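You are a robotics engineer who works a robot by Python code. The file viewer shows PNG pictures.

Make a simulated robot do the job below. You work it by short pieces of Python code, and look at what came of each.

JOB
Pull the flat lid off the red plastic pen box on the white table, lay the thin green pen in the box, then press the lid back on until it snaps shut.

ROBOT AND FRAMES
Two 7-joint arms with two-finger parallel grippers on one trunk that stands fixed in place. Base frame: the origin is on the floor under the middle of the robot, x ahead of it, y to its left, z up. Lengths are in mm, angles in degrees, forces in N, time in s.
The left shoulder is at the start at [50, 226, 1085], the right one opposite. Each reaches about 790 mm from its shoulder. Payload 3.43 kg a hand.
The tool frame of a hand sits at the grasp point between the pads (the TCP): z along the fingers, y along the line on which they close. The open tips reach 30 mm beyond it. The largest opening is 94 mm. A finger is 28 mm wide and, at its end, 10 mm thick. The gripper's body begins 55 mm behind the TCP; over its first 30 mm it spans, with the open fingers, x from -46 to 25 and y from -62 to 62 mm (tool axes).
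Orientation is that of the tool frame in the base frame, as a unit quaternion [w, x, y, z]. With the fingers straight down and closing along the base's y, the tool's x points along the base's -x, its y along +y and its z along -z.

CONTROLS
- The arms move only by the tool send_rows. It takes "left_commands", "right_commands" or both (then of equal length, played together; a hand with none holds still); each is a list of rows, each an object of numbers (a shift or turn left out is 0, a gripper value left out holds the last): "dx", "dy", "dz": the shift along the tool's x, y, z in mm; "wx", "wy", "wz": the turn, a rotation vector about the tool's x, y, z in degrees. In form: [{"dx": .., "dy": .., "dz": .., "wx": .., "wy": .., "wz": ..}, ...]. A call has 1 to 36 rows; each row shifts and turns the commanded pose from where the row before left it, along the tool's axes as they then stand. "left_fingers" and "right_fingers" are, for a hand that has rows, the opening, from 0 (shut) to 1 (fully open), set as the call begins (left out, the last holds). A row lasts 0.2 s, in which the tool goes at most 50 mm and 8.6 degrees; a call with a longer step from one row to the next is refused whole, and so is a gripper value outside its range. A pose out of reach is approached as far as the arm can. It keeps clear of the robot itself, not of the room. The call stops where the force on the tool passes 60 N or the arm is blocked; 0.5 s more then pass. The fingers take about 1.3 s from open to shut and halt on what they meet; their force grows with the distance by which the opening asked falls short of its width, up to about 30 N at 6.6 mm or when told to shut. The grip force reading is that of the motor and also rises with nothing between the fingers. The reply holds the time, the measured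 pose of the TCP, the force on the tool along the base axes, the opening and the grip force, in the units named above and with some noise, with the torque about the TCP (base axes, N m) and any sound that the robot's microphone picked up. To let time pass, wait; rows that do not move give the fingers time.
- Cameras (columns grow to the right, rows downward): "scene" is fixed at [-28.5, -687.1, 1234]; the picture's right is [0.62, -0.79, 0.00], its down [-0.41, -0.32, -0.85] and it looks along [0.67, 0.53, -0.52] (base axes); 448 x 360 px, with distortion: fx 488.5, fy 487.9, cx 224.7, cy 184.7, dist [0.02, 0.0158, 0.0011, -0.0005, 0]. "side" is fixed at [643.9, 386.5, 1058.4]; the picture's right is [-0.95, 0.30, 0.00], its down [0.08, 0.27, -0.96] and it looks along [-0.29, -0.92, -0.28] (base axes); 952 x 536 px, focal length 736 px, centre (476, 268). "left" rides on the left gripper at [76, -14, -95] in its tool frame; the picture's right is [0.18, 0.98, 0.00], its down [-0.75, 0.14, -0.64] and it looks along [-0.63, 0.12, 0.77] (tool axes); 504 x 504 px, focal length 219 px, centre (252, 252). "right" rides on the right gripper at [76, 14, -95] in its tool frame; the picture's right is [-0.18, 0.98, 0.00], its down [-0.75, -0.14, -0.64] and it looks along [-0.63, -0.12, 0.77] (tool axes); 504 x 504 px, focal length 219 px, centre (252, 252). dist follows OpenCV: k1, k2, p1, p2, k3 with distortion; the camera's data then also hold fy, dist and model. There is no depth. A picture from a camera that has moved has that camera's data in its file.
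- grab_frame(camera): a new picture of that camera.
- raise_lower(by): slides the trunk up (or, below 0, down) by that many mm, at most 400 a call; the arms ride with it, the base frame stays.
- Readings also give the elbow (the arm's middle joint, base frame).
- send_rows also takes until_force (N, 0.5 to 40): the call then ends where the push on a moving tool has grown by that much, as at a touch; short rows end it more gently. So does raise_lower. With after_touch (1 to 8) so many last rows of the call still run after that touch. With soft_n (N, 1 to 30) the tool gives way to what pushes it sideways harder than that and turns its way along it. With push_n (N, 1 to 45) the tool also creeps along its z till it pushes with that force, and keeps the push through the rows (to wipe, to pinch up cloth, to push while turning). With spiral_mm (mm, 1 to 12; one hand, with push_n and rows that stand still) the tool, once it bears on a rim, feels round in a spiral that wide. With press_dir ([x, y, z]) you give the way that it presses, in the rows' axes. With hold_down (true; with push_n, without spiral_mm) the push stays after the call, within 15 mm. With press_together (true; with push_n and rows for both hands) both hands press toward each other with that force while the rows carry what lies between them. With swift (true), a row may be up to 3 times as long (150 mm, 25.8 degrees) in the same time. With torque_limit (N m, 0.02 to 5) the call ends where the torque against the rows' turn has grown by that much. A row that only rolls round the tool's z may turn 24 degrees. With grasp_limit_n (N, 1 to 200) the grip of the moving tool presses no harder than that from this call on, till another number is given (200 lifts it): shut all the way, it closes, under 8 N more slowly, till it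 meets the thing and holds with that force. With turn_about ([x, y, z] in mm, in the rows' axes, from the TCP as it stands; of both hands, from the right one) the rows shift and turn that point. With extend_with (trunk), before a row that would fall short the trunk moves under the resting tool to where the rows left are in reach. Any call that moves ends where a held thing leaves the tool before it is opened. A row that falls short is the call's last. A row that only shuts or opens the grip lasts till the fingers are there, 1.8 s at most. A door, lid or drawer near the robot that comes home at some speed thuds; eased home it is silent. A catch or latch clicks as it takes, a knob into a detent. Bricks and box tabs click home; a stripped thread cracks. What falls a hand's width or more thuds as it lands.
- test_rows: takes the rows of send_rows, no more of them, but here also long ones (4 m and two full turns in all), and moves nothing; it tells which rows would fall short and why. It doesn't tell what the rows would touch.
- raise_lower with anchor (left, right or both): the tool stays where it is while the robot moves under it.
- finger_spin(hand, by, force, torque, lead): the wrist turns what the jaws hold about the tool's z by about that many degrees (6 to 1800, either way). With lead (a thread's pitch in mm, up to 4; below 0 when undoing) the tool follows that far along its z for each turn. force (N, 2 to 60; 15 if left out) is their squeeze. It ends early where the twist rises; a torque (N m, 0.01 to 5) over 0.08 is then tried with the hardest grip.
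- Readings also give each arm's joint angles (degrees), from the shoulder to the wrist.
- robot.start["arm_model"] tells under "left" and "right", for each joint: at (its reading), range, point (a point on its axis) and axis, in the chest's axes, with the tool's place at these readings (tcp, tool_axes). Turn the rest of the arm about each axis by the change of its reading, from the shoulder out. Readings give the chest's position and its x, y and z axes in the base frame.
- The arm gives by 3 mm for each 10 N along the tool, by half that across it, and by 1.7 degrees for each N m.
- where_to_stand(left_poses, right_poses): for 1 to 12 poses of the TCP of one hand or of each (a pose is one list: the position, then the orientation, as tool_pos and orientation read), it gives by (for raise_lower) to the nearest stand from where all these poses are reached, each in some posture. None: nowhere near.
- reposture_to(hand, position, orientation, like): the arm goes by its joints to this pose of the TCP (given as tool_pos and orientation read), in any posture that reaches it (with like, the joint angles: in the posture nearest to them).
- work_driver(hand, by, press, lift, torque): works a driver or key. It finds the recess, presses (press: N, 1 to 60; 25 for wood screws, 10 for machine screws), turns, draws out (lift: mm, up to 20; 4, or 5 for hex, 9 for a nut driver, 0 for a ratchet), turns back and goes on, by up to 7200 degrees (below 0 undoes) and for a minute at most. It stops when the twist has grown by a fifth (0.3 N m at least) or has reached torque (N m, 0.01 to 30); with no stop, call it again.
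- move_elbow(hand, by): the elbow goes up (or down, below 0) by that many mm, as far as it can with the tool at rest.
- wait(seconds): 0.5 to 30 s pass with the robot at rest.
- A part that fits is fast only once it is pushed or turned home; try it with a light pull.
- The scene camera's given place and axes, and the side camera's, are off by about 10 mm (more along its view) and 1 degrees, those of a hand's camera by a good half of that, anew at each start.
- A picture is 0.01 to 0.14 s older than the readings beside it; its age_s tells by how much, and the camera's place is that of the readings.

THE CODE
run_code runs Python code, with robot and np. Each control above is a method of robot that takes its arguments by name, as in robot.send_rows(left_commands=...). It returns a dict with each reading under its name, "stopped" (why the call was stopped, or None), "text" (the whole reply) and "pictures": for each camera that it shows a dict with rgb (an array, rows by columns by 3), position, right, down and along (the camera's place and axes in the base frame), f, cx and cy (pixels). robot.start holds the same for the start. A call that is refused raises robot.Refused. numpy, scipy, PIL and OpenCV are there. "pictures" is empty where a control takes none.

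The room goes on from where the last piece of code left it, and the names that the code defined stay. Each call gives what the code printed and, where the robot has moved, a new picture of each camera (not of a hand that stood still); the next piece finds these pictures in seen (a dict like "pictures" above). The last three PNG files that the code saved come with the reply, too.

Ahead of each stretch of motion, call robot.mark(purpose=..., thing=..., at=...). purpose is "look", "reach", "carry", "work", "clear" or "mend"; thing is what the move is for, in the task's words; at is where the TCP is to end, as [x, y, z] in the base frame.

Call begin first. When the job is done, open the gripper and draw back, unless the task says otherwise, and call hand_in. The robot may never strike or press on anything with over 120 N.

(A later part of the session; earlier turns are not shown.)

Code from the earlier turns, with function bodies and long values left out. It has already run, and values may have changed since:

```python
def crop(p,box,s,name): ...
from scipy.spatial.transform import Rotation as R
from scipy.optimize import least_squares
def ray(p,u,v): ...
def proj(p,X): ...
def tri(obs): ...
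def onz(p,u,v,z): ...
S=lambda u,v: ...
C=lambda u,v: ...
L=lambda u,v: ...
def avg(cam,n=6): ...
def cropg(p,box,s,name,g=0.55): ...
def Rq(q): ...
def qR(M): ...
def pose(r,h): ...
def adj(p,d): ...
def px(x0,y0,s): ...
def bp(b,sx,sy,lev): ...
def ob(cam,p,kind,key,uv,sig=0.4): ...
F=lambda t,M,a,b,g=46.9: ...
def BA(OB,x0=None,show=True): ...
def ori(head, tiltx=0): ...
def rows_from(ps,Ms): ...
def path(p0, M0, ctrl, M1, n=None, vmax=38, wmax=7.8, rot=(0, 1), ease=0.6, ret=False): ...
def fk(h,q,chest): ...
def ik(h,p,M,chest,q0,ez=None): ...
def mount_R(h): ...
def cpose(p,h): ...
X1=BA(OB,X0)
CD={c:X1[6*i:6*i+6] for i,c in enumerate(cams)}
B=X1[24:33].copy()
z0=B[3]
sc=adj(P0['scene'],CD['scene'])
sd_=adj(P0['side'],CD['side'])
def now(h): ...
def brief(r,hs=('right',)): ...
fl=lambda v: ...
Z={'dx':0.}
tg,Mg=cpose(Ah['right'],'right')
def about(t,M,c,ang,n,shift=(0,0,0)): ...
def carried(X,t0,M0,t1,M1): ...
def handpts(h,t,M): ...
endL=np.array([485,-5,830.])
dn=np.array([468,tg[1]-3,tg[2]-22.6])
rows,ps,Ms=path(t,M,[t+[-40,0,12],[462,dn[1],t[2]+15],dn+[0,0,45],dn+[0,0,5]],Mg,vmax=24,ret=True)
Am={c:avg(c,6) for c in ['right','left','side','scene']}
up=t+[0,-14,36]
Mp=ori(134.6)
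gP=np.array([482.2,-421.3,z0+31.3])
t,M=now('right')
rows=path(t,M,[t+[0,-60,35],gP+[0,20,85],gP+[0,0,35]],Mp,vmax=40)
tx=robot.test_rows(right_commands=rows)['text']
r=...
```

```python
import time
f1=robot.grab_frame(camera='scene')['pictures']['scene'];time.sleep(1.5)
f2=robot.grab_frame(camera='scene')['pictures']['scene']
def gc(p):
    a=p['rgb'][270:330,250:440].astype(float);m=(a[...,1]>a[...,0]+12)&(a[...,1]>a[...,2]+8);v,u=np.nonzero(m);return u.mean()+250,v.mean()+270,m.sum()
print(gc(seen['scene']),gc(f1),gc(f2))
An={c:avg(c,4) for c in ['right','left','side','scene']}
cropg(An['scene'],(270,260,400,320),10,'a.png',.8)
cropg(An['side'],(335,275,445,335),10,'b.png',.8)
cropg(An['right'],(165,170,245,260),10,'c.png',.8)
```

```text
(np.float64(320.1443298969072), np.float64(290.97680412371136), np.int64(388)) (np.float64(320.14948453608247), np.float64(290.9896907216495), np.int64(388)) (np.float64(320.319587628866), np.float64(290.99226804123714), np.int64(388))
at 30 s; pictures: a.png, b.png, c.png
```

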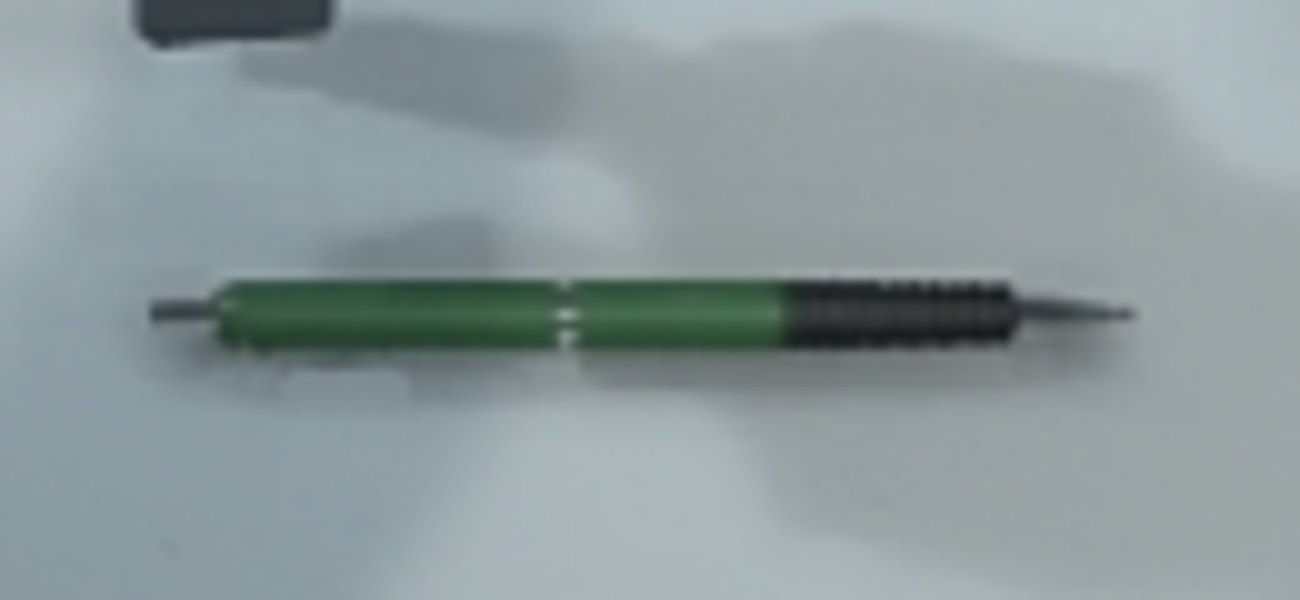

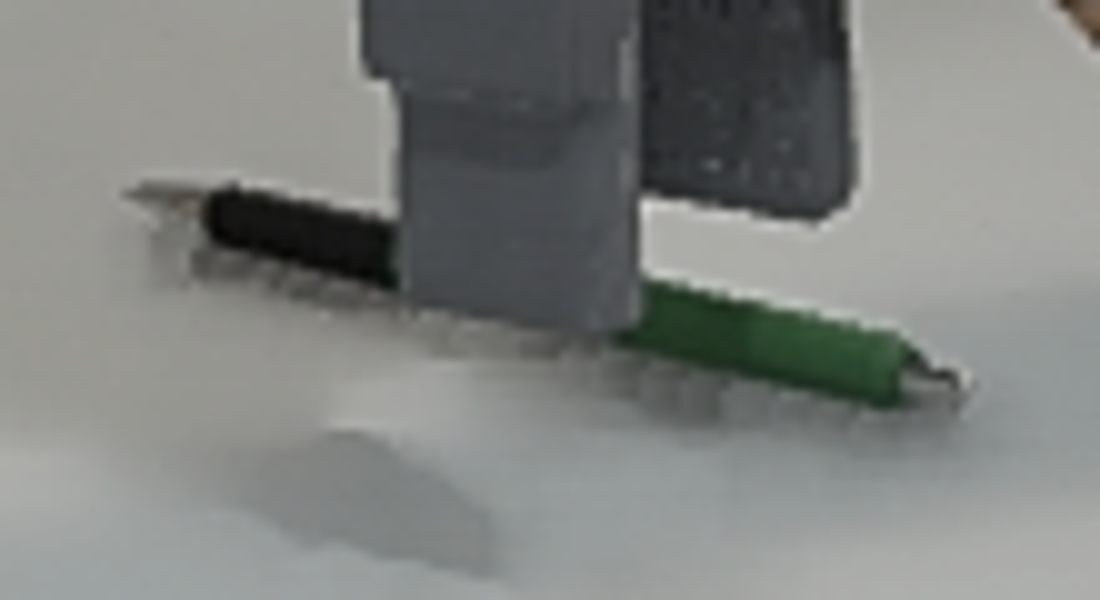

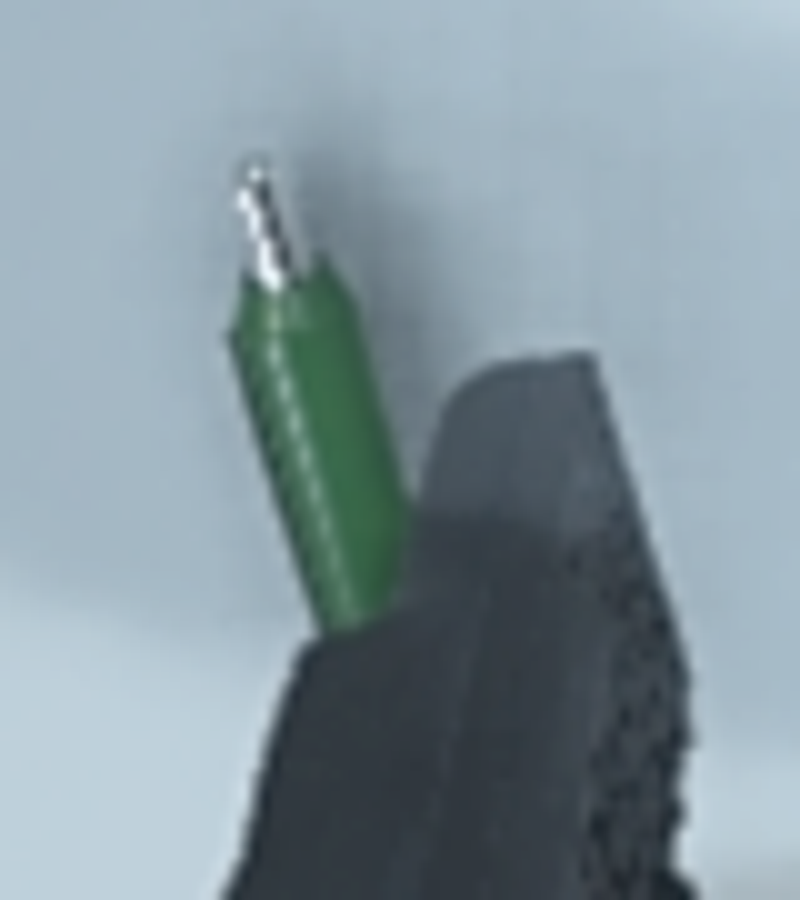

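```python
c10=px(270,260,10);s10b=px(335,275,10);r10=px(165,170,10);rn=adj(An['right'],CD['right'])
zp=z0+5
for n,obs in [('end',[(sc,*c10(149,311)),(sd_,*s10b(968,390)),(rn,*r10(258,165))]),('tip',[(sc,*c10(1140,314)),(sd_,*s10b(120,193))])]:
    print(n,tri(obs),[onz(*o,zp) for o in obs])
print('ring',onz(sc,*c10(566,314),zp))
print(cpose(An['right'],'right'))
```

```text
end (array([ 436.5, -445. ,  734.5]), [0.9, 1.0, 1.6]) [array([ 436.26, -446.16,  735.  ]), array([ 436.59, -446.32,  735.  ]), array([ 435.9 , -443.13,  735.  ])]
tip (array([ 525.4, -558.2,  734.2]), [0.0, 0.0]) [array([ 524.48, -558.41,  735.  ]), array([ 525.67, -555.84,  735.  ])]
ring [ 473.04 -493.64  735.  ]
(array([ 481.52, -423.24,  795.84]), array([[-0.7 ,  0.71, -0.01],
       [ 0.71,  0.7 , -0.  ],
       [ 0.  , -0.  , -1.  ]]))
at 30 s; pictures: none, as the robot has not moved
```

```python
Mp=ori(128.2);gP=np.array([482.8,-503.0,z0+31.8])
t,M=now('right')
rows,ps,Ms=path(t,M,[t+[0,-55,4],gP+[0,0,42],gP+[0,0,20],gP],Mp,vmax=18,ret=True);print(ps)
tx=robot.test_rows(right_commands=rows)['text'];print(tx)
if 'every row' in tx:
    robot.mark(purpose='reach',thing='thin green pen',at=fl(gP))
    r=robot.send_rows(right_commands=rows);brief(r);print(now('right')[0])
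```

```text
[[ 481.52 -423.24  795.84]
 [ 481.53 -430.91  796.41]
 [ 481.58 -443.01  797.31]
 [ 481.73 -458.52  798.23]
 [ 482.01 -475.89  798.11]
 [ 482.42 -492.56  793.77]
 [ 482.73 -501.4   781.5 ]
 [ 482.8  -502.91  769.48]
 [ 482.8  -503.    761.8 ]]
every row is in reach
t 31.8 stopped None
  right [483.7, -503.9, 764.2] [-0.001, 0.437, 0.899, -0.002] F [-1.9, -0.3, 1.7] T [0.0, 0.05, 0.01] gap 35.6 0.2 q [71.2, 65.2, -67.6, 69.0, -99.3, 92.1, -126.0]
  > right joints allow a turn about the tool's z of: [300.0, -40.0]
[ 484.26 -502.34  764.03]
at 32 s; pictures: scene, right, side
```

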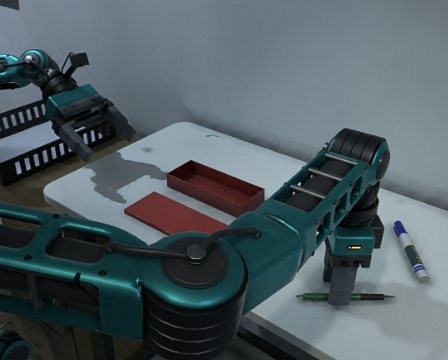

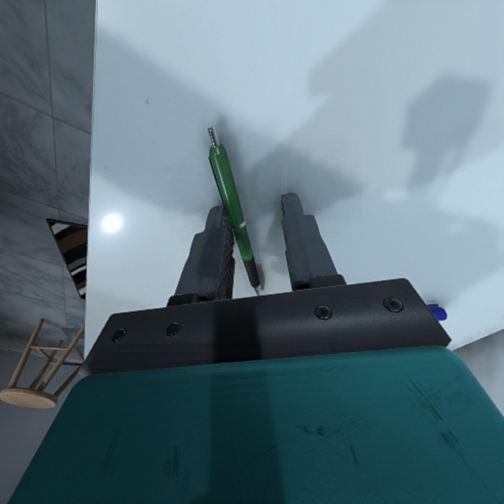

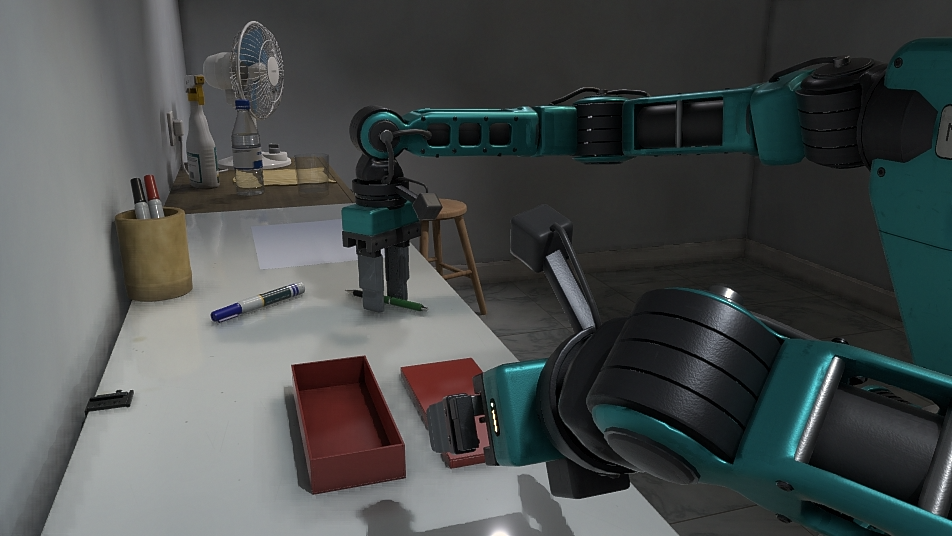

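```python
Ao={c:avg(c,4) for c in ['right','side','scene','left']}
cropg(Ao['right'],(180,115,320,305),6,'a.png',.7)
cropg(Ao['scene'],(280,260,410,320),10,'b.png',.8)
cropg(Ao['side'],(335,275,445,335),10,'c.png',.8)
ro=adj(Ao['right'],CD['right']);t,M=cpose(Ao['right'],'right');print(t)
for u,v in [(210,128),(240,226),(259,295)]:
    X=onz(ro,u,v,zp);print(X,M.T@(X-t))
for u,v in [(296,296.5),(396.5,297)]:
    X=onz(sc,u,v,zp);print(X,M.T@(X-t))
```

```text
[ 484.56 -502.13  764.02]
[ 438.91 -465.38  735.  ] [ 57.08 -13.12  29.09]
[ 477.7  -512.11  735.  ] [ -3.64 -11.45  29.05]
[ 524.71 -571.67  735.  ] [-79.5  -11.25  29.02]
[ 436.43 -465.38  735.  ] [ 58.61 -15.06  29.1 ]
[ 524.27 -577.64  735.  ] [-83.94 -15.28  29.03]
at 32 s; pictures: a.png, b.png, c.png
```

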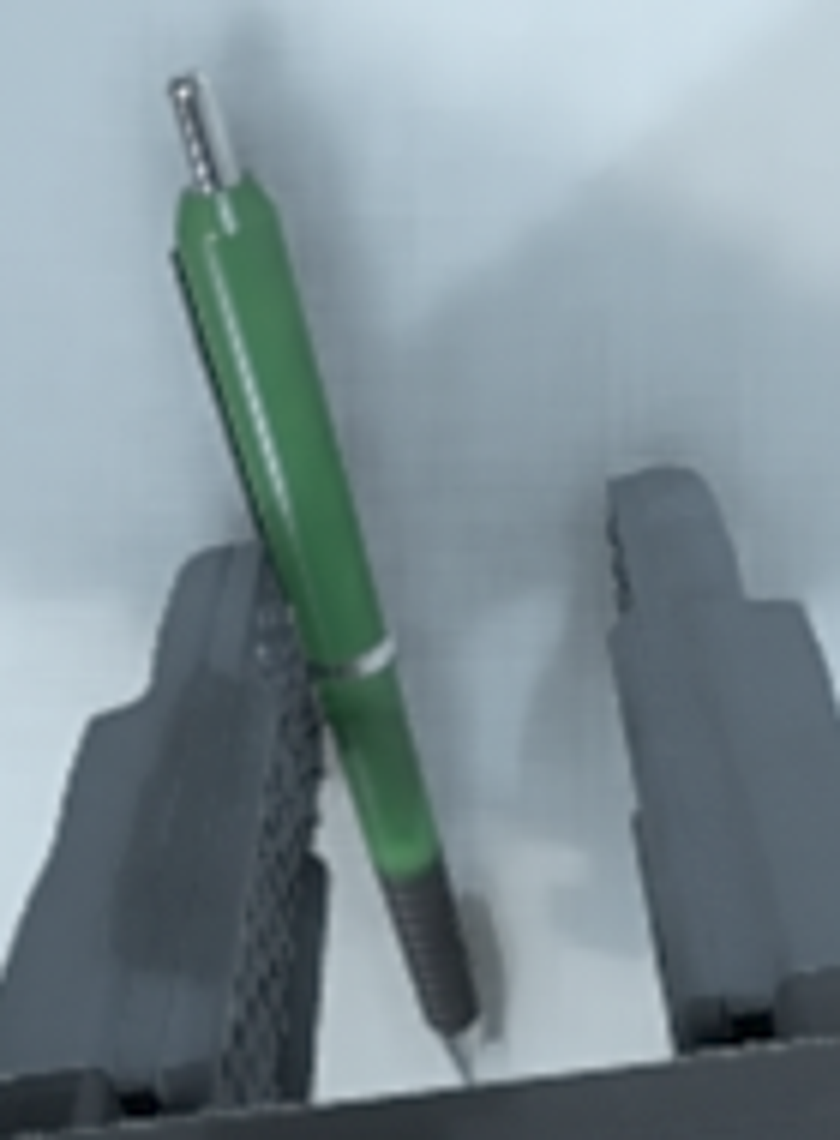

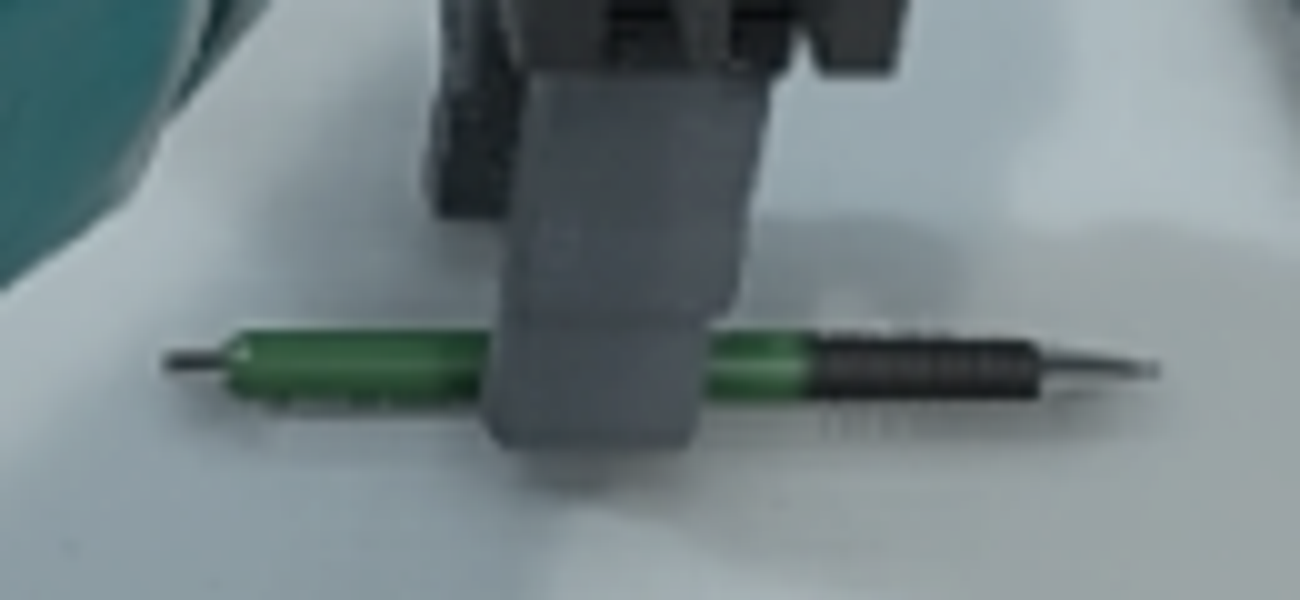

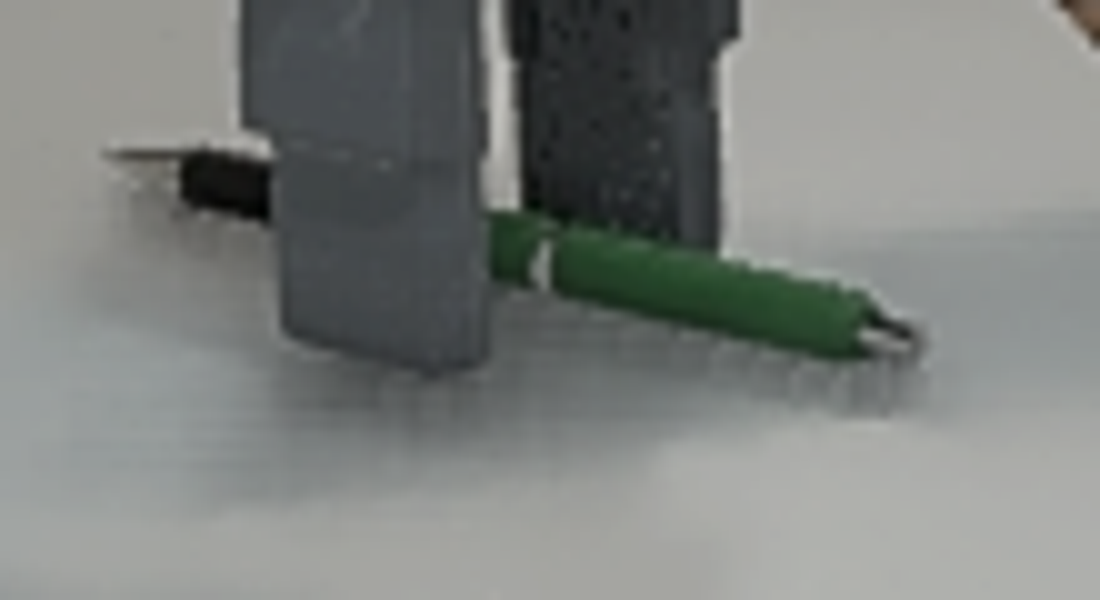

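```python
gP=t+M@np.array([-15,-11.5,0]);gP[2]=z0+31.8
robot.mark(purpose='mend',thing='thin green pen',at=fl(gP))
r=robot.send_rows(right_commands=[dict(dz=-3.5,dy=-2),dict(dy=-6,dx=-8),dict(dy=-2.5,dx=-7,dz=3.5)]);brief(r)
Ao={c:avg(c,3) for c in ['right']}
ro=adj(Ao['right'],CD['right']);t,M=cpose(Ao['right'],'right');print(t,gP)
cropg(Ao['right'],(180,85,320,305),5,'a.png',.7)
```

```text
t 32.9 stopped None
  right [484.7, -519.4, 762.1] [-0.001, 0.437, 0.899, -0.001] F [0.4, 0.6, 0.2] T [-0.01, -0.01, 0.01] gap 35.2 0.1 q [71.7, 64.7, -67.5, 64.7, -99.6, 92.0, -129.9]
  > right joints allow a turn about the tool's z of: [300.0, -40.0]
[ 483.96 -520.5   763.7 ] [ 484.77 -521.03  761.8 ]
at 33 s; pictures: scene, right, side, a.png
```

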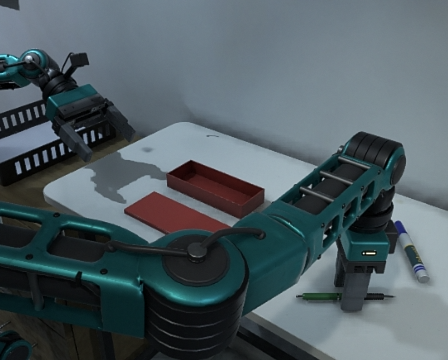

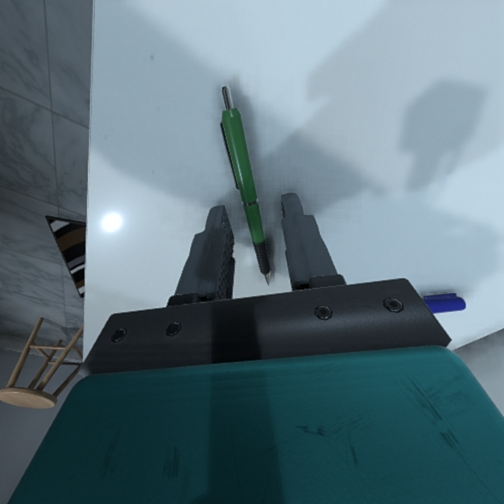

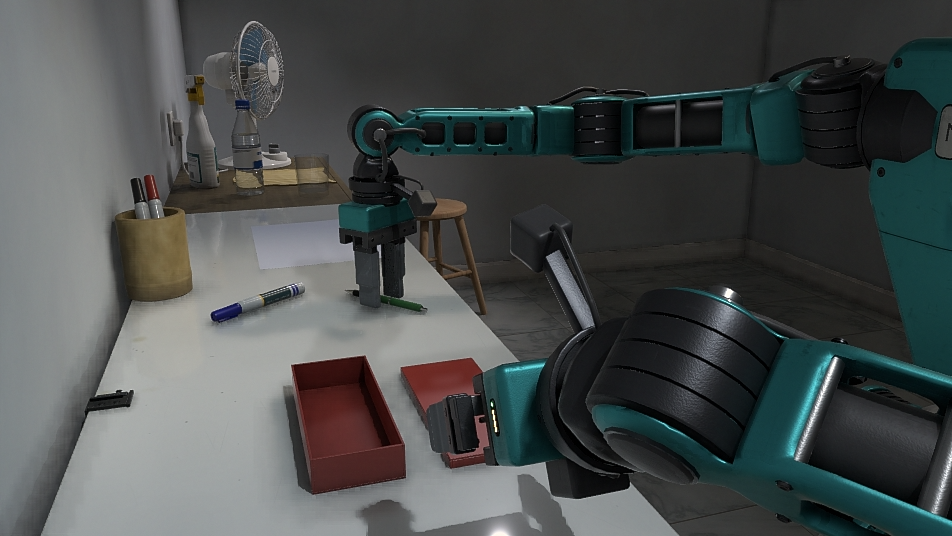

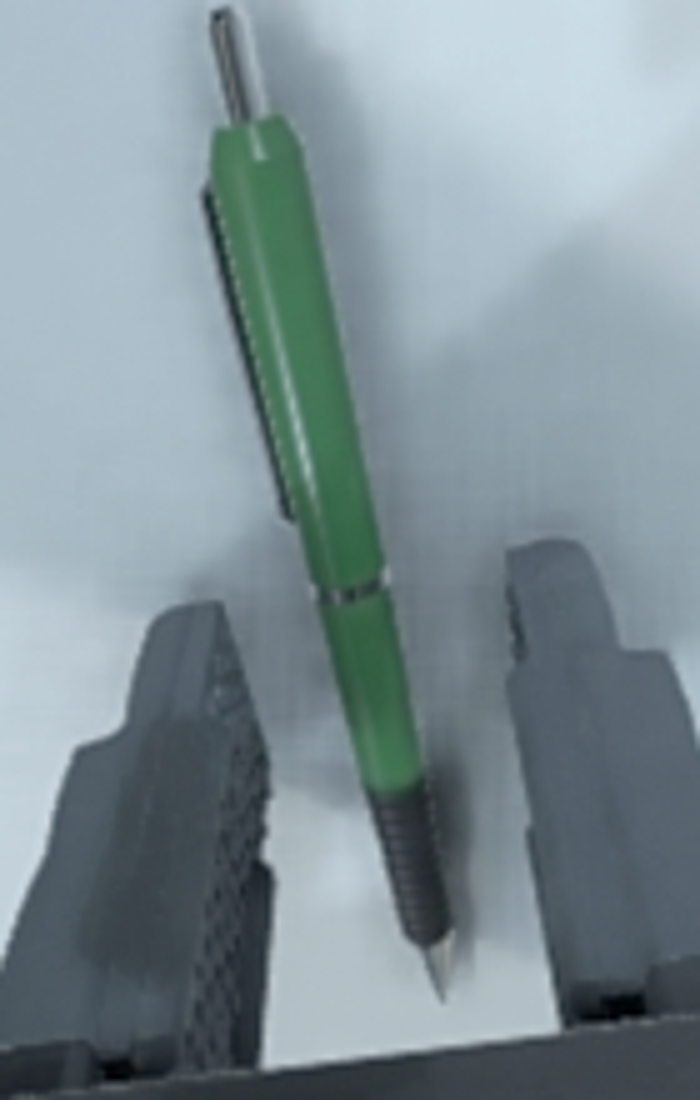

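```python
robot.mark(purpose='reach',thing='thin green pen',at=fl(gP))
r=robot.send_rows(right_commands=[dict(dz=1.6),Z,Z,Z,Z,Z],right_fingers=0.0,grasp_limit_n=15);brief(r)
Ap={c:avg(c,4) for c in ['right','side','left','scene']}
rp=adj(Ap['right'],CD['right']);tp,Mpp=cpose(Ap['right'],'right');print(tp)
cropg(Ap['right'],(180,75,320,305),5,'a.png',.7)
cropg(Ap['scene'],(115,150,275,250),8,'b.png',.8)
```

```text
t 34.4 stopped None
  right [483.7, -519.8, 762.5] [-0.001, 0.437, 0.899, -0.001] F [-0.5, -0.8, 0.0] T [0.03, -0.03, 0.01] gap 9.2 13.2 q [71.6, 64.7, -67.5, 64.6, -99.6, 91.9, -129.9]
  > left_mean force: [-0.14, 0.19, 0.15]
  > right_mean force: [0.0, -0.01, 0.46]
  > right joints allow a turn about the tool's z of: [300.0, -40.0]
[ 485.02 -520.6   762.01]
at 34 s; pictures: scene, right, side, a.png, b.png
```

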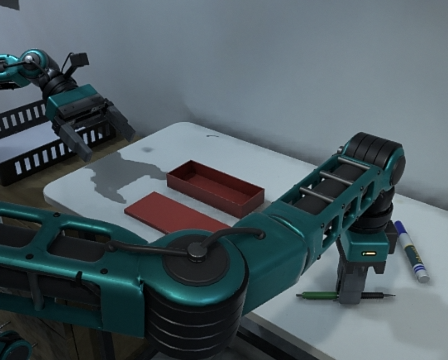

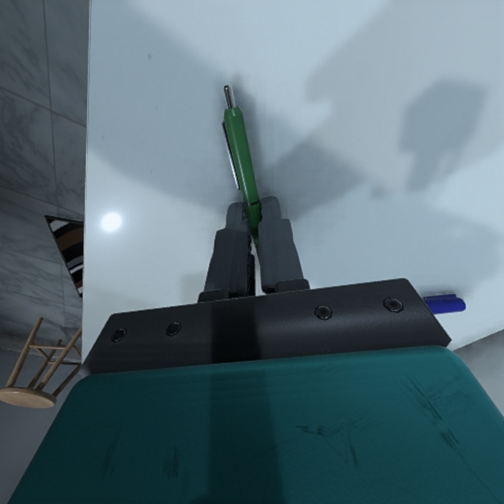

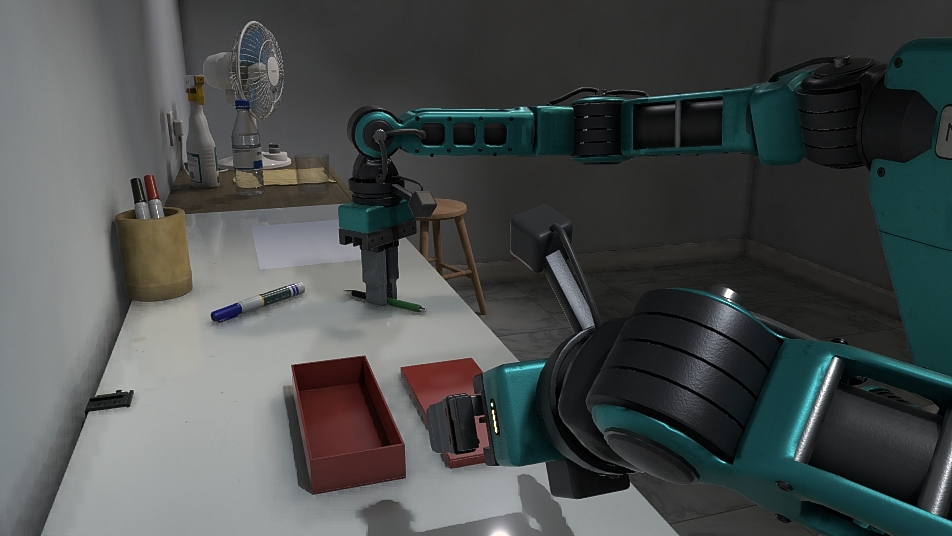

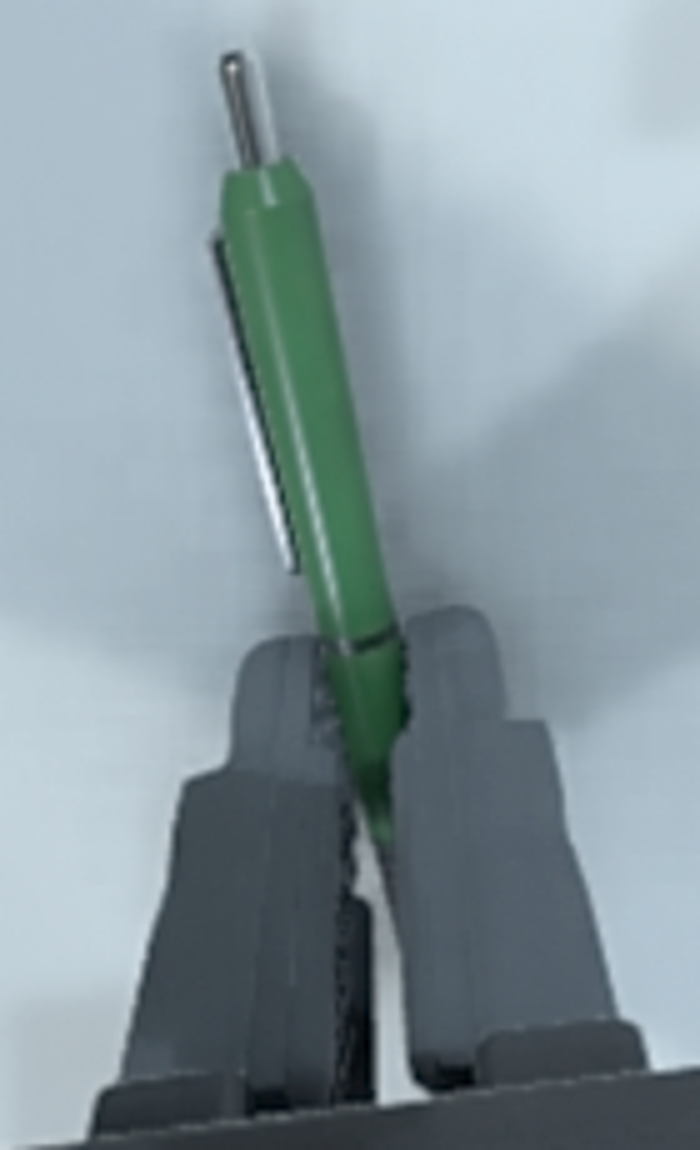

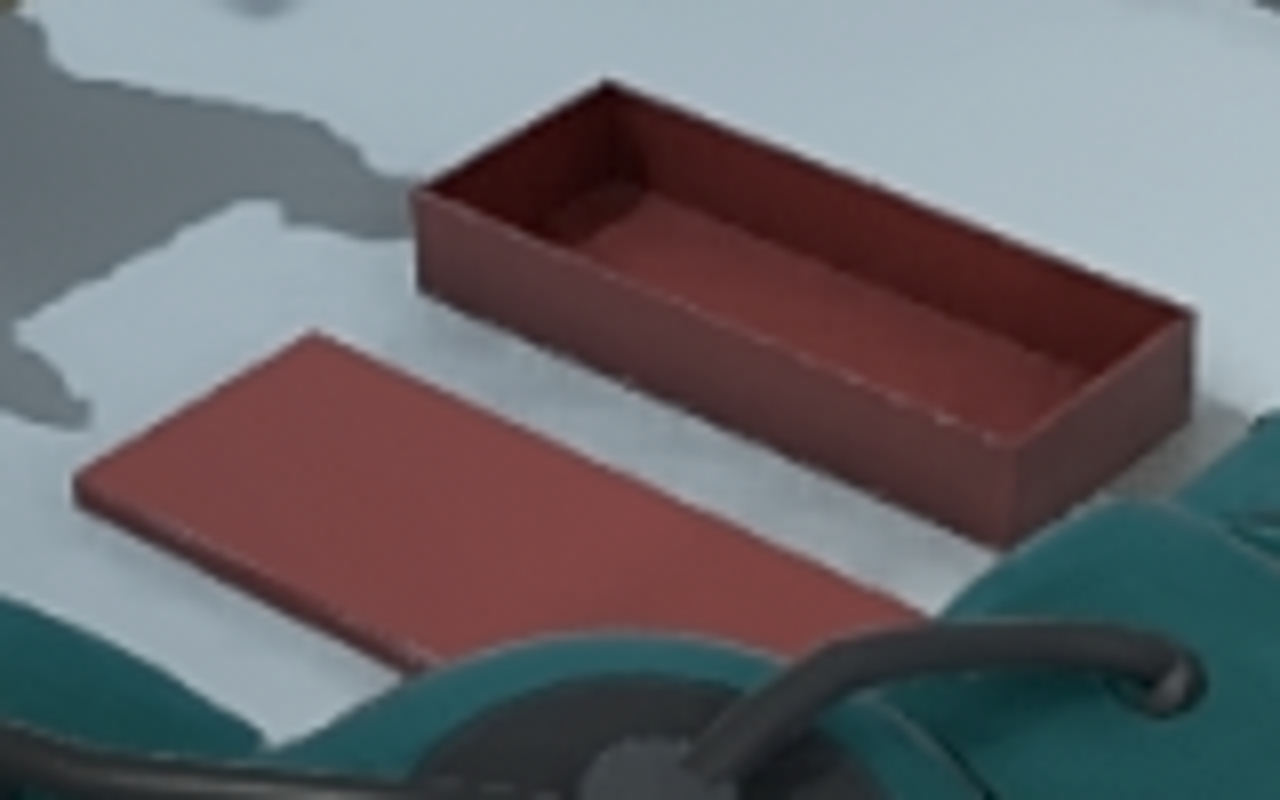

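```python
Mb=ori(90.1);inP=np.array([579.5,-202,764.2])
t,M=now('right')
rows,ps,Ms=path(t,M,[t+[0,0,90],inP+[-15,-50,100],inP+[0,0,42]],Mb,vmax=40,rot=(0.08,0.95),ret=True)
print(np.array([p+m@np.array([74,0,32]) for p,m in zip(ps,Ms)]))
tx=robot.test_rows(right_commands=rows)['text'];print(tx)
if 'every row' in tx:
    robot.mark(purpose='carry',thing='thin green pen',at=fl(inP))
    r=robot.send_rows(right_commands=rows);brief(r)
    Aq={c:avg(c,4) for c in ['right','side','left']};print(cpose(Aq['right'],'right')[0])
```

```text
[[ 439.12 -462.49  730.13]
 [ 439.84 -460.05  744.52]
 [ 443.75 -448.71  762.05]
 [ 453.06 -425.98  778.15]
 [ 465.3  -395.78  790.96]
 [ 479.67 -360.64  800.35]
 [ 495.41 -322.76  806.42]
 [ 511.77 -284.14  809.34]
 [ 527.96 -246.62  809.24]
 [ 543.23 -211.91  806.3 ]
 [ 556.85 -181.53  800.75]
 [ 568.19 -156.79  792.94]
 [ 576.15 -138.79  783.57]
 [ 579.37 -128.    774.2 ]]
every row is in reach
t 37.4 stopped None
  right [579.0, -201.5, 806.5] [0.002, 0.708, 0.707, 0.001] F [0.3, -0.1, 0.0] T [-0.03, 0.0, 0.02] gap 9.1 12.8 q [81.5, 27.2, -70.8, 63.7, -104.0, 99.9, -55.9]
  > right joints allow a turn about the tool's z of: [230.0, -110.0]
[ 580.13 -201.4   808.03]
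at 37 s; pictures: scene, right, side
```

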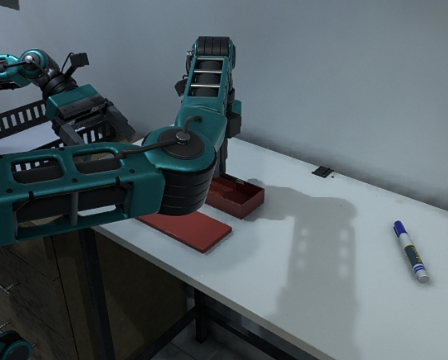

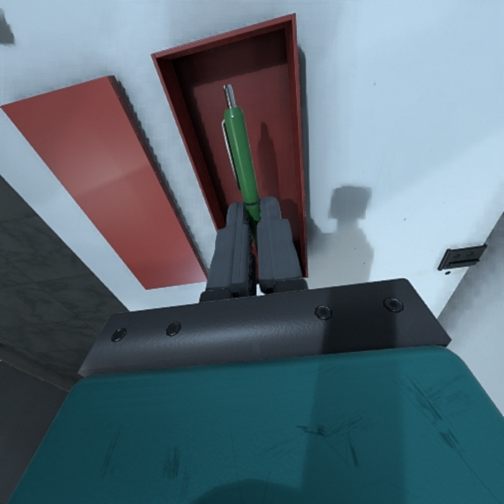

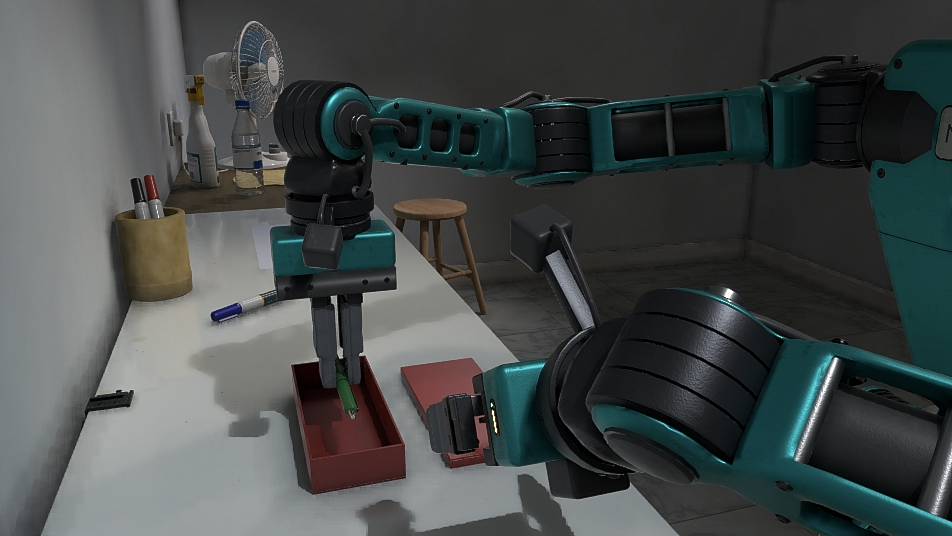

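```python
t,M=now('right');t=(t+np.array(r['right_tool_pos']))/2
r=robot.send_rows(right_commands=path(t,M,[[579.5,-201.8,763.6]],Mb,n=8,ease=.8),until_force=2.5);brief(r)
print(now('right')[0])
Ar={c:avg(c,4) for c in ['right','side','left']}
if r['right_tool_pos'][2]<767:
    robot.mark(purpose='clear',thing='thin green pen',at=[577,-202,812])
    r=robot.send_rows(right_commands=[Z]*3+[dict(dz=-10),dict(dz=-20),dict(dz=-18,dy=-2.5)],right_fingers=0.24,grasp_limit_n=200);brief(r)
    As={c:avg(c,6) for c in ['right','side','left','scene']}
```

```text
t 40.0 stopped stopped in row 8 (right hand): the force on the tool changed by as much as was asked; the commanded pose now lies on the row's line, as far along as the tool got
  right [579.8, -203.1, 763.0] [0.003, 0.707, 0.707, 0.003] F [1.2, -0.4, -0.6] T [0.05, 0.04, -0.02] gap 9.1 13.0 q [77.6, 27.5, -72.2, 63.4, -105.5, 95.3, -56.5]
  > right joints allow a turn about the tool's z of: [240.0, -110.0]
  > stopped in row 8 (right hand): the force on the tool changed by as much as was asked; the commanded pose now lies on the row's line, as far along as the tool got
[ 579.41 -201.92  765.12]
t 42.1 stopped None
  right [574.6, -204.7, 812.7] [0.002, 0.708, 0.707, -0.002] F [0.3, 0.4, -0.4] T [-0.04, -0.01, -0.01] gap 22.0 0.0 q [82.0, 28.0, -71.0, 64.8, -103.3, 100.7, -55.5]
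  > right joints allow a turn about the tool's z of: [230.0, -110.0]
at 42 s; pictures: scene, right, side
```

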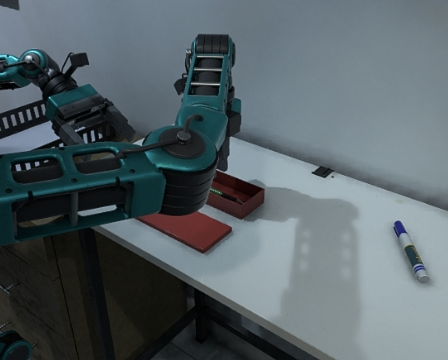

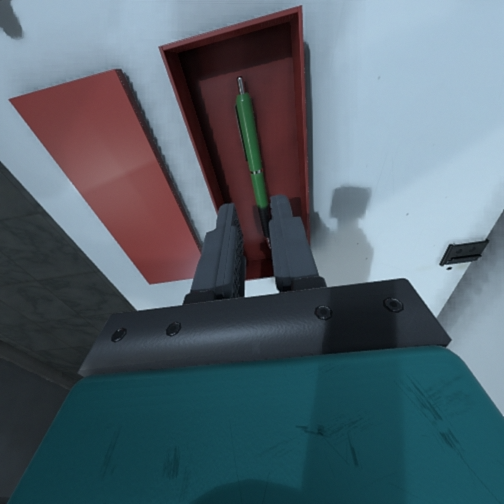

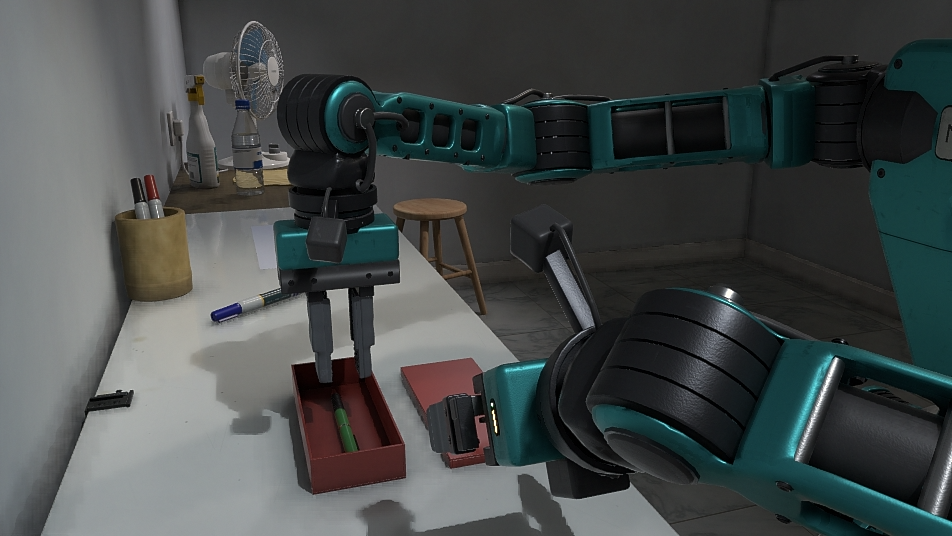

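```python
from scipy.ndimage import map_coordinates
def edgepts(p,A,Bq,inside,rng=4,n=40,lo=0.06,hi=0.94,mincon=25):
    # sub-pixel outline points: red inside, grey outside
    img=p['rgb'].astype(float);out=[]
    a,b=proj(p,[A,Bq]);d=(b-a)/np.linalg.norm(b-a);nn=np.array([-d[1],d[0]])
    if (proj(p,inside)[0]-a)@nn>0: nn=-nn
    ss=np.arange(-rng-3,rng+3.01,0.1)
    for f in np.linspace(lo,hi,n):
        c=proj(p,A+(Bq-A)*f)[0];xy=c+ss[:,None]*nn
        if xy.min()<1 or xy[:,0].max()>img.shape[1]-2 or xy[:,1].max()>img.shape[0]-2: continue
        pr=np.array([map_coordinates(img[...,k],[xy[:,1],xy[:,0]],order=1) for k in range(3)])
        red=(pr[0]-pr[1])/(pr[0]+pr[1]+5)
        if red[:10].mean()<0.12 or abs(red[-10:].mean())>0.09: continue
        th=(red[:10].mean()+red[-10:].mean())/2;i=np.nonzero(red>th)[0][-1]
        if i<30 or i>len(ss)-35: continue
        g=pr[1];gi=g[i-28:i-18].mean();go=g[i+22:i+32].mean()
        if go-gi<mincon: continue
        seg=g[i-15:i+20];j=np.nonzero(seg>(gi+go)/2)[0]
        if len(j)==0 or j[0]==0: continue
        j=j[0];s=ss[i-15+j-1]+0.1*((gi+go)/2-seg[j-1])/(seg[j]-seg[j-1])
        out.append(c+s*nn)
    return np.array(out).reshape(-1,2)
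def cub(x,dim):
    # x: centre of underside (3) + rotvec deg
    Q=R.from_rotvec(np.radians(x[3:6])).as_matrix()
    return {(a,b,c):x[:3]+Q@np.array([a*dim[0]/2,b*dim[1]/2,c*dim[2]]) for a in(-1,1) for b in(-1,1) for c in(0,1)}
from scipy.spatial import ConvexHull
def sil(p,V):
    ks=list(V);h=ConvexHull(proj(p,[V[k] for k in ks])).vertices
    return [(ks[h[i]],ks[h[(i+1)%len(h)]]) for i in range(len(h))]
def lineres(p,A,Bq,pts):
    a,b=proj(p,[A,Bq]);d=(b-a)/np.linalg.norm(b-a);return (pts-a)@np.array([-d[1],d[0]])
def gather(p,x,dim,rng=3,skip=None):
    V=cub(x,dim);c=np.mean(list(V.values()),0);E=[]
    for k1,k2 in sil(p,V):
        if skip and skip(k1,k2): continue
        Lp=np.linalg.norm(np.diff(proj(p,[V[k1],V[k2]]),axis=0))
        if Lp<7: continue
        m=min(.3,max(.04,2.5/Lp))
        pts=edgepts(p,V[k1],V[k2],c,rng,int(np.clip(Lp/1.5,4,60)),m,1-m)
        if len(pts)>2: E.append((k1,k2,pts))
    return E
def fitcub(ps,x0,dim,free=(0,1,5),skip=None,verbose=False):
    x=np.array(x0,float);free=list(free)
    for rng in (5,3,2):
        Es=[gather(p,x,dim,rng,skip) for p in ps]
        def f(v):
            y=x.copy();y[free]=v;V=cub(y,dim)
            return np.concatenate([lineres(p,V[a],V[b],pts) for p,E in zip(ps,Es) for a,b,pts in E]+[0.02*(v-np.array(x0)[free])])
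        s=least_squares(f,x[free],loss='soft_l1',f_scale=.3);x[free]=s.x
    if verbose:
        V=cub(x,dim)
        for p,E in zip(ps,Es): print('   ',[(a,b,len(pts),round(float(np.median(lineres(p,V[a],V[b],pts))),2)) for a,b,pts in E])
    return x
DL=np.array([76.3,183.9,9.08]);DB=np.array([71.3,178.9,29.7])
for nm,AA in [('p',Ap),('q',Aq),('s',As)]:
    for c in AA:
        if nm=='p' and c=='right': continue
        p=adj(AA[c],CD[c])
        try: print(nm,c,'box',fitcub([p],[579.4,-200,730,0,0,.1],DB),'lid',fitcub([p],[469.5,-204.5,730,0,0,.1],DL))
        except Exception as e: print(nm,c,e)
ps=[adj(Ap[c],CD[c]) for c in ['side','left','scene']]+[adj(As['right'],CD['right'])]
xb=fitcub(ps,[579.4,-200,730,0,0,.1],DB,verbose=True);xl=fitcub(ps,[469.5,-204.5,730,0,0,.1],DL,verbose=True);print(xb,xl)
```

```text
p side box [ 579.43 -199.05  730.      0.      0.      0.17] lid [ 470.44 -203.07  730.      0.      0.     -0.45]
p left box [ 577.22 -198.72  730.      0.      0.      0.03] lid [ 469.14 -203.24  730.      0.      0.      0.18]
p scene box [ 578.99 -199.93  730.      0.      0.      0.2 ] lid [ 468.49 -204.22  730.      0.      0.      0.22]
q right box [ 581.21 -200.21  730.      0.      0.      0.21] lid [ 472.03 -205.13  730.      0.      0.      0.26]
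q side box [ 579.51 -199.06  730.      0.      0.      0.26] lid [ 470.06 -203.21  730.      0.      0.     -0.2 ]
q left box [ 580.   -198.83  730.      0.      0.      2.31] lid [ 469.17 -203.29  730.      0.      0.      0.12]
s right box [ 579.94 -199.18  730.      0.      0.      0.37] lid [ 470.67 -204.23  730.      0.      0.      0.35]
s side box [ 578.36 -199.07  730.      0.      0.     -0.39] lid [ 470.06 -203.21  730.      0.      0.     -0.2 ]
s left box [ 580.67 -198.65  730.      0.      0.      2.97] lid [ 469.28 -203.23  730.      0.      0.      0.11]
s scene box [ 578.61 -200.29  730.      0.      0.      0.44] lid [ 468.56 -204.76  730.      0.      0.      0.22]
    [((-1, 1, 0), (1, 1, 0), 60, -0.05), ((1, 1, 0), (1, -1, 0), 4, 2.65), ((1, -1, 0), (1, -1, 1), 14, 0.87), ((1, -1, 1), (-1, -1, 1), 49, 0.05), ((-1, -1, 1), (-1, 1, 1), 60, 0.26), ((-1, 1, 1), (-1, 1, 0), 22, -0.09)]
    [((-1, -1, 1), (-1, -1, 0), 7, -0.18), ((-1, -1, 0), (-1, 1, 0), 3, 0.78), ((-1, 1, 0), (1, 1, 0), 44, -0.29), ((1, 1, 0), (1, 1, 1), 14, 1.07)]
    [((-1, 1, 1), (1, 1, 1), 18, 0.23), ((1, 1, 1), (1, -1, 1), 52, 0.27), ((1, -1, 1), (1, -1, 0), 8, -0.22), ((1, -1, 0), (-1, -1, 0), 6, -0.55), ((-1, -1, 0), (-1, 1, 0), 53, -0.02), ((-1, 1, 0), (-1, 1, 1), 8, -0.03)]
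    [((-1, 1, 1), (1, 1, 1), 60, 0.01), ((1, 1, 1), (1, -1, 1), 7, 0.72), ((-1, -1, 1), (-1, 1, 1), 13, 0.69)]
    [((1, -1, 1), (-1, -1, 1), 47, 0.54), ((-1, -1, 1), (-1, 1, 1), 12, 0.07), ((-1, 1, 0), (1, 1, 0), 24, -0.49), ((1, -1, 0), (1, -1, 1), 4, 0.47)]
    [((-1, 1, 0), (1, 1, 0), 43, -0.5), ((1, 1, 1), (1, -1, 1), 60, 0.28), ((-1, -1, 1), (-1, 1, 1), 52, -0.43)]
    [((-1, 1, 1), (1, 1, 1), 23, 0.02), ((1, 1, 1), (1, -1, 1), 55, 0.42), ((-1, -1, 0), (-1, 1, 0), 30, -0.4)]
    [((1, 1, 0), (1, -1, 0), 21, -0.19), ((1, -1, 1), (-1, -1, 1), 29, 0.99), ((-1, -1, 1), (-1, 1, 1), 60, 0.99), ((-1, 1, 1), (1, 1, 1), 60, 0.23)]
[ 579.45 -199.17  730.      0.      0.      0.29] [ 469.55 -204.16  730.      0.      0.      0.29]
at 42 s; pictures: none, as the robot has not moved
```

```python
Mb=ori(90.25);gD=np.array([469.5,-204.0,761.6])
t,M=now('right');t=(t+np.array(r['right_tool_pos']))/2
rows,ps,Ms=path(t,M,[t+[-60,0,8],gD+[-4,0,65],gD+[0,0,35],gD],Mb,vmax=22,ret=True);print(ps)
tx=robot.test_rows(right_commands=rows)['text'];print(tx)
if 'every row' in tx:
    robot.mark(purpose='reach',thing='lid of the red pen box',at=fl(gD))
    r=robot.send_rows(right_commands=rows,right_fingers=1.0);brief(r)
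    At={c:avg(c,4) for c in ['right','left']};print(cpose(At['right'],'right')[0])
    for c in At: print(c,fitcub([adj(At[c],CD[c])],xl,DL))
```

```text
[[ 575.17 -203.62  812.88]
 [ 566.04 -203.62  814.09]
 [ 551.92 -203.64  815.82]
 [ 533.71 -203.68  817.57]
 [ 512.76 -203.75  818.16]
 [ 491.19 -203.85  814.89]
 [ 474.86 -203.95  802.49]
 [ 469.95 -203.99  785.02]
 [ 469.46 -204.    770.81]
 [ 469.5  -204.    761.6 ]]
every row is in reach
t 44.3 stopped None
  right [471.5, -203.3, 758.9] [0.0, 0.704, 0.71, 0.0] F [-0.7, 0.2, -0.3] T [-0.01, 0.02, 0.01] gap 93.4 0.0 q [71.3, 43.2, -70.9, 97.9, -102.7, 97.7, -38.9]
  > right joints allow a turn about the tool's z of: [210.0, -130.0]
[ 469.94 -204.25  760.08]
right [ 468.52 -204.15  730.      0.      0.     -0.88]
left [ 468.98 -203.4   730.      0.      0.      0.31]
at 44 s; pictures: scene, right, side
```

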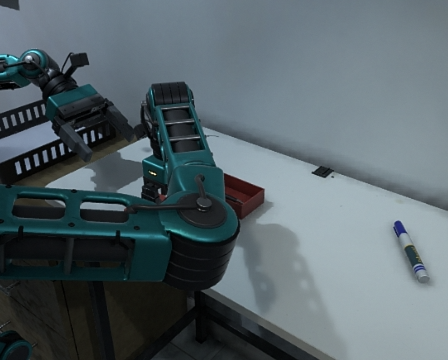

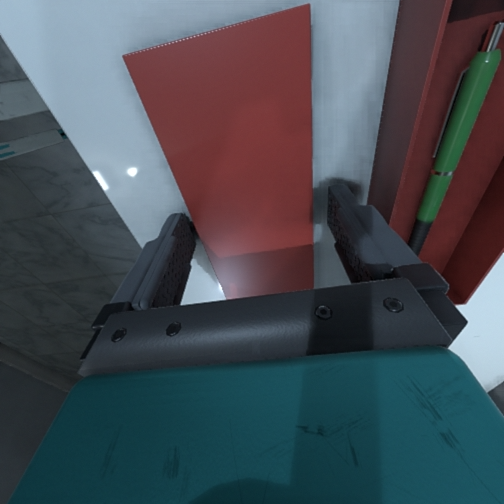

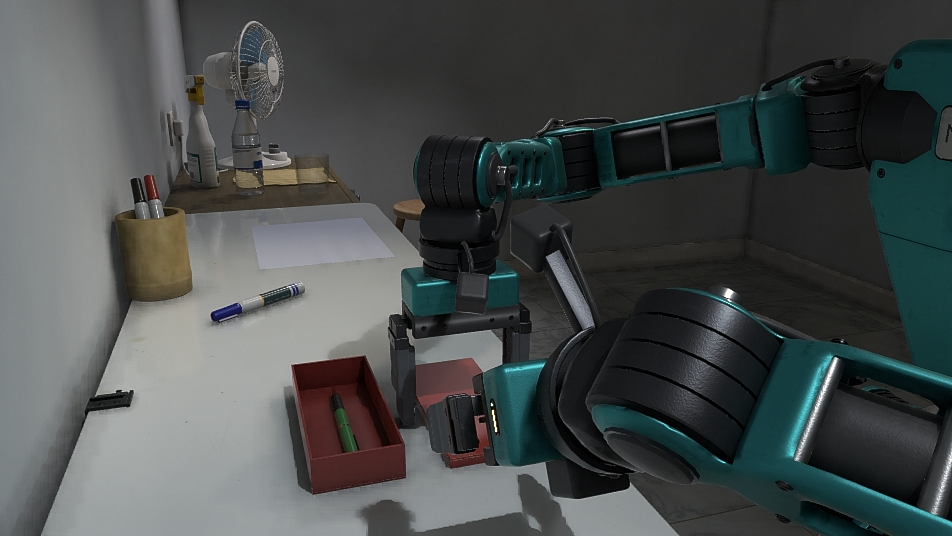

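```python
r=robot.send_rows(right_commands=[Z],right_fingers=0.0);brief(r)
Au={c:avg(c,4) for c in ['right','left']}
t,M=cpose(Au['right'],'right');print(t,np.degrees(R.from_matrix(M@Mb.T).as_rotvec()))
xl2=fitcub([adj(Au['left'],CD['left'])],xl,DL);print(xl2)
if 74<r['right_finger_gap']<78:
    lid0=np.array([469.6+(xl2[0]-468.98),-203.7+(xl2[1]+203.4),730])
    hov=t+np.array([579.4,-199.2,764.0])-lid0
    rows,ps,Ms=path(t,M,[t+[0,0,60],t+[10,0,65],hov+[0,0,35],hov],Mb,vmax=22,ret=True);print(ps-t+lid0+[38,0,0])
    robot.mark(purpose='carry',thing='lid of the red pen box',at=fl(hov-[0,0,5]))
    r=robot.send_rows(right_commands=rows);brief(r)
    Av={c:avg(c,8) for c in ['right','left','side','scene']}
    cropg(Av['side'],(260,335,450,505),6,'a.png',.7)
    cropg(Av['scene'],(195,160,285,230),12,'b.png',.7)
    cropg(Av['left'],(105,25,245,200),6,'c.png',.7)
```

```text
t 45.5 stopped None
  right [471.5, -203.1, 759.0] [0.0, 0.704, 0.71, 0.0] F [0.4, 0.1, -0.5] T [-0.02, 0.01, 0.01] gap 75.9 30.0 q [71.3, 43.2, -70.9, 97.9, -102.7, 97.7, -38.8]
  > left_mean force: [-0.12, -0.06, -0.13]
  > right_mean force: [-0.05, -0.03, 0.16]
  > right joints allow a turn about the tool's z of: [210.0, -130.0]
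[ 469.9  -204.14  760.16] [ 0.03 -0.    0.12]
[ 470.75 -203.22  730.      0.      0.      0.58]
[[ 509.37 -203.52  730.  ]
 [ 509.48 -203.52  738.78]
 [ 510.39 -203.51  752.01]
 [ 514.76 -203.38  768.45]
 [ 528.14 -202.9   782.67]
 [ 548.35 -202.11  788.97]
 [ 569.6  -201.24  789.74]
 [ 589.2  -200.42  786.91]
 [ 605.16 -199.73  781.  ]
 [ 615.01 -199.31  772.33]
 [ 617.4  -199.2   764.  ]]
t 48.0 stopped None
  right [580.3, -199.1, 794.5] [0.0, 0.704, 0.711, 0.0] F [-0.1, 0.4, 0.6] T [-0.01, 0.02, 0.01] gap 75.9 29.5 q [80.7, 26.8, -71.8, 63.0, -103.9, 98.6, -56.6]
  > right joints allow a turn about the tool's z of: [240.0, -110.0]
at 48 s; pictures: scene, right, side, a.png, b.png, c.png
```

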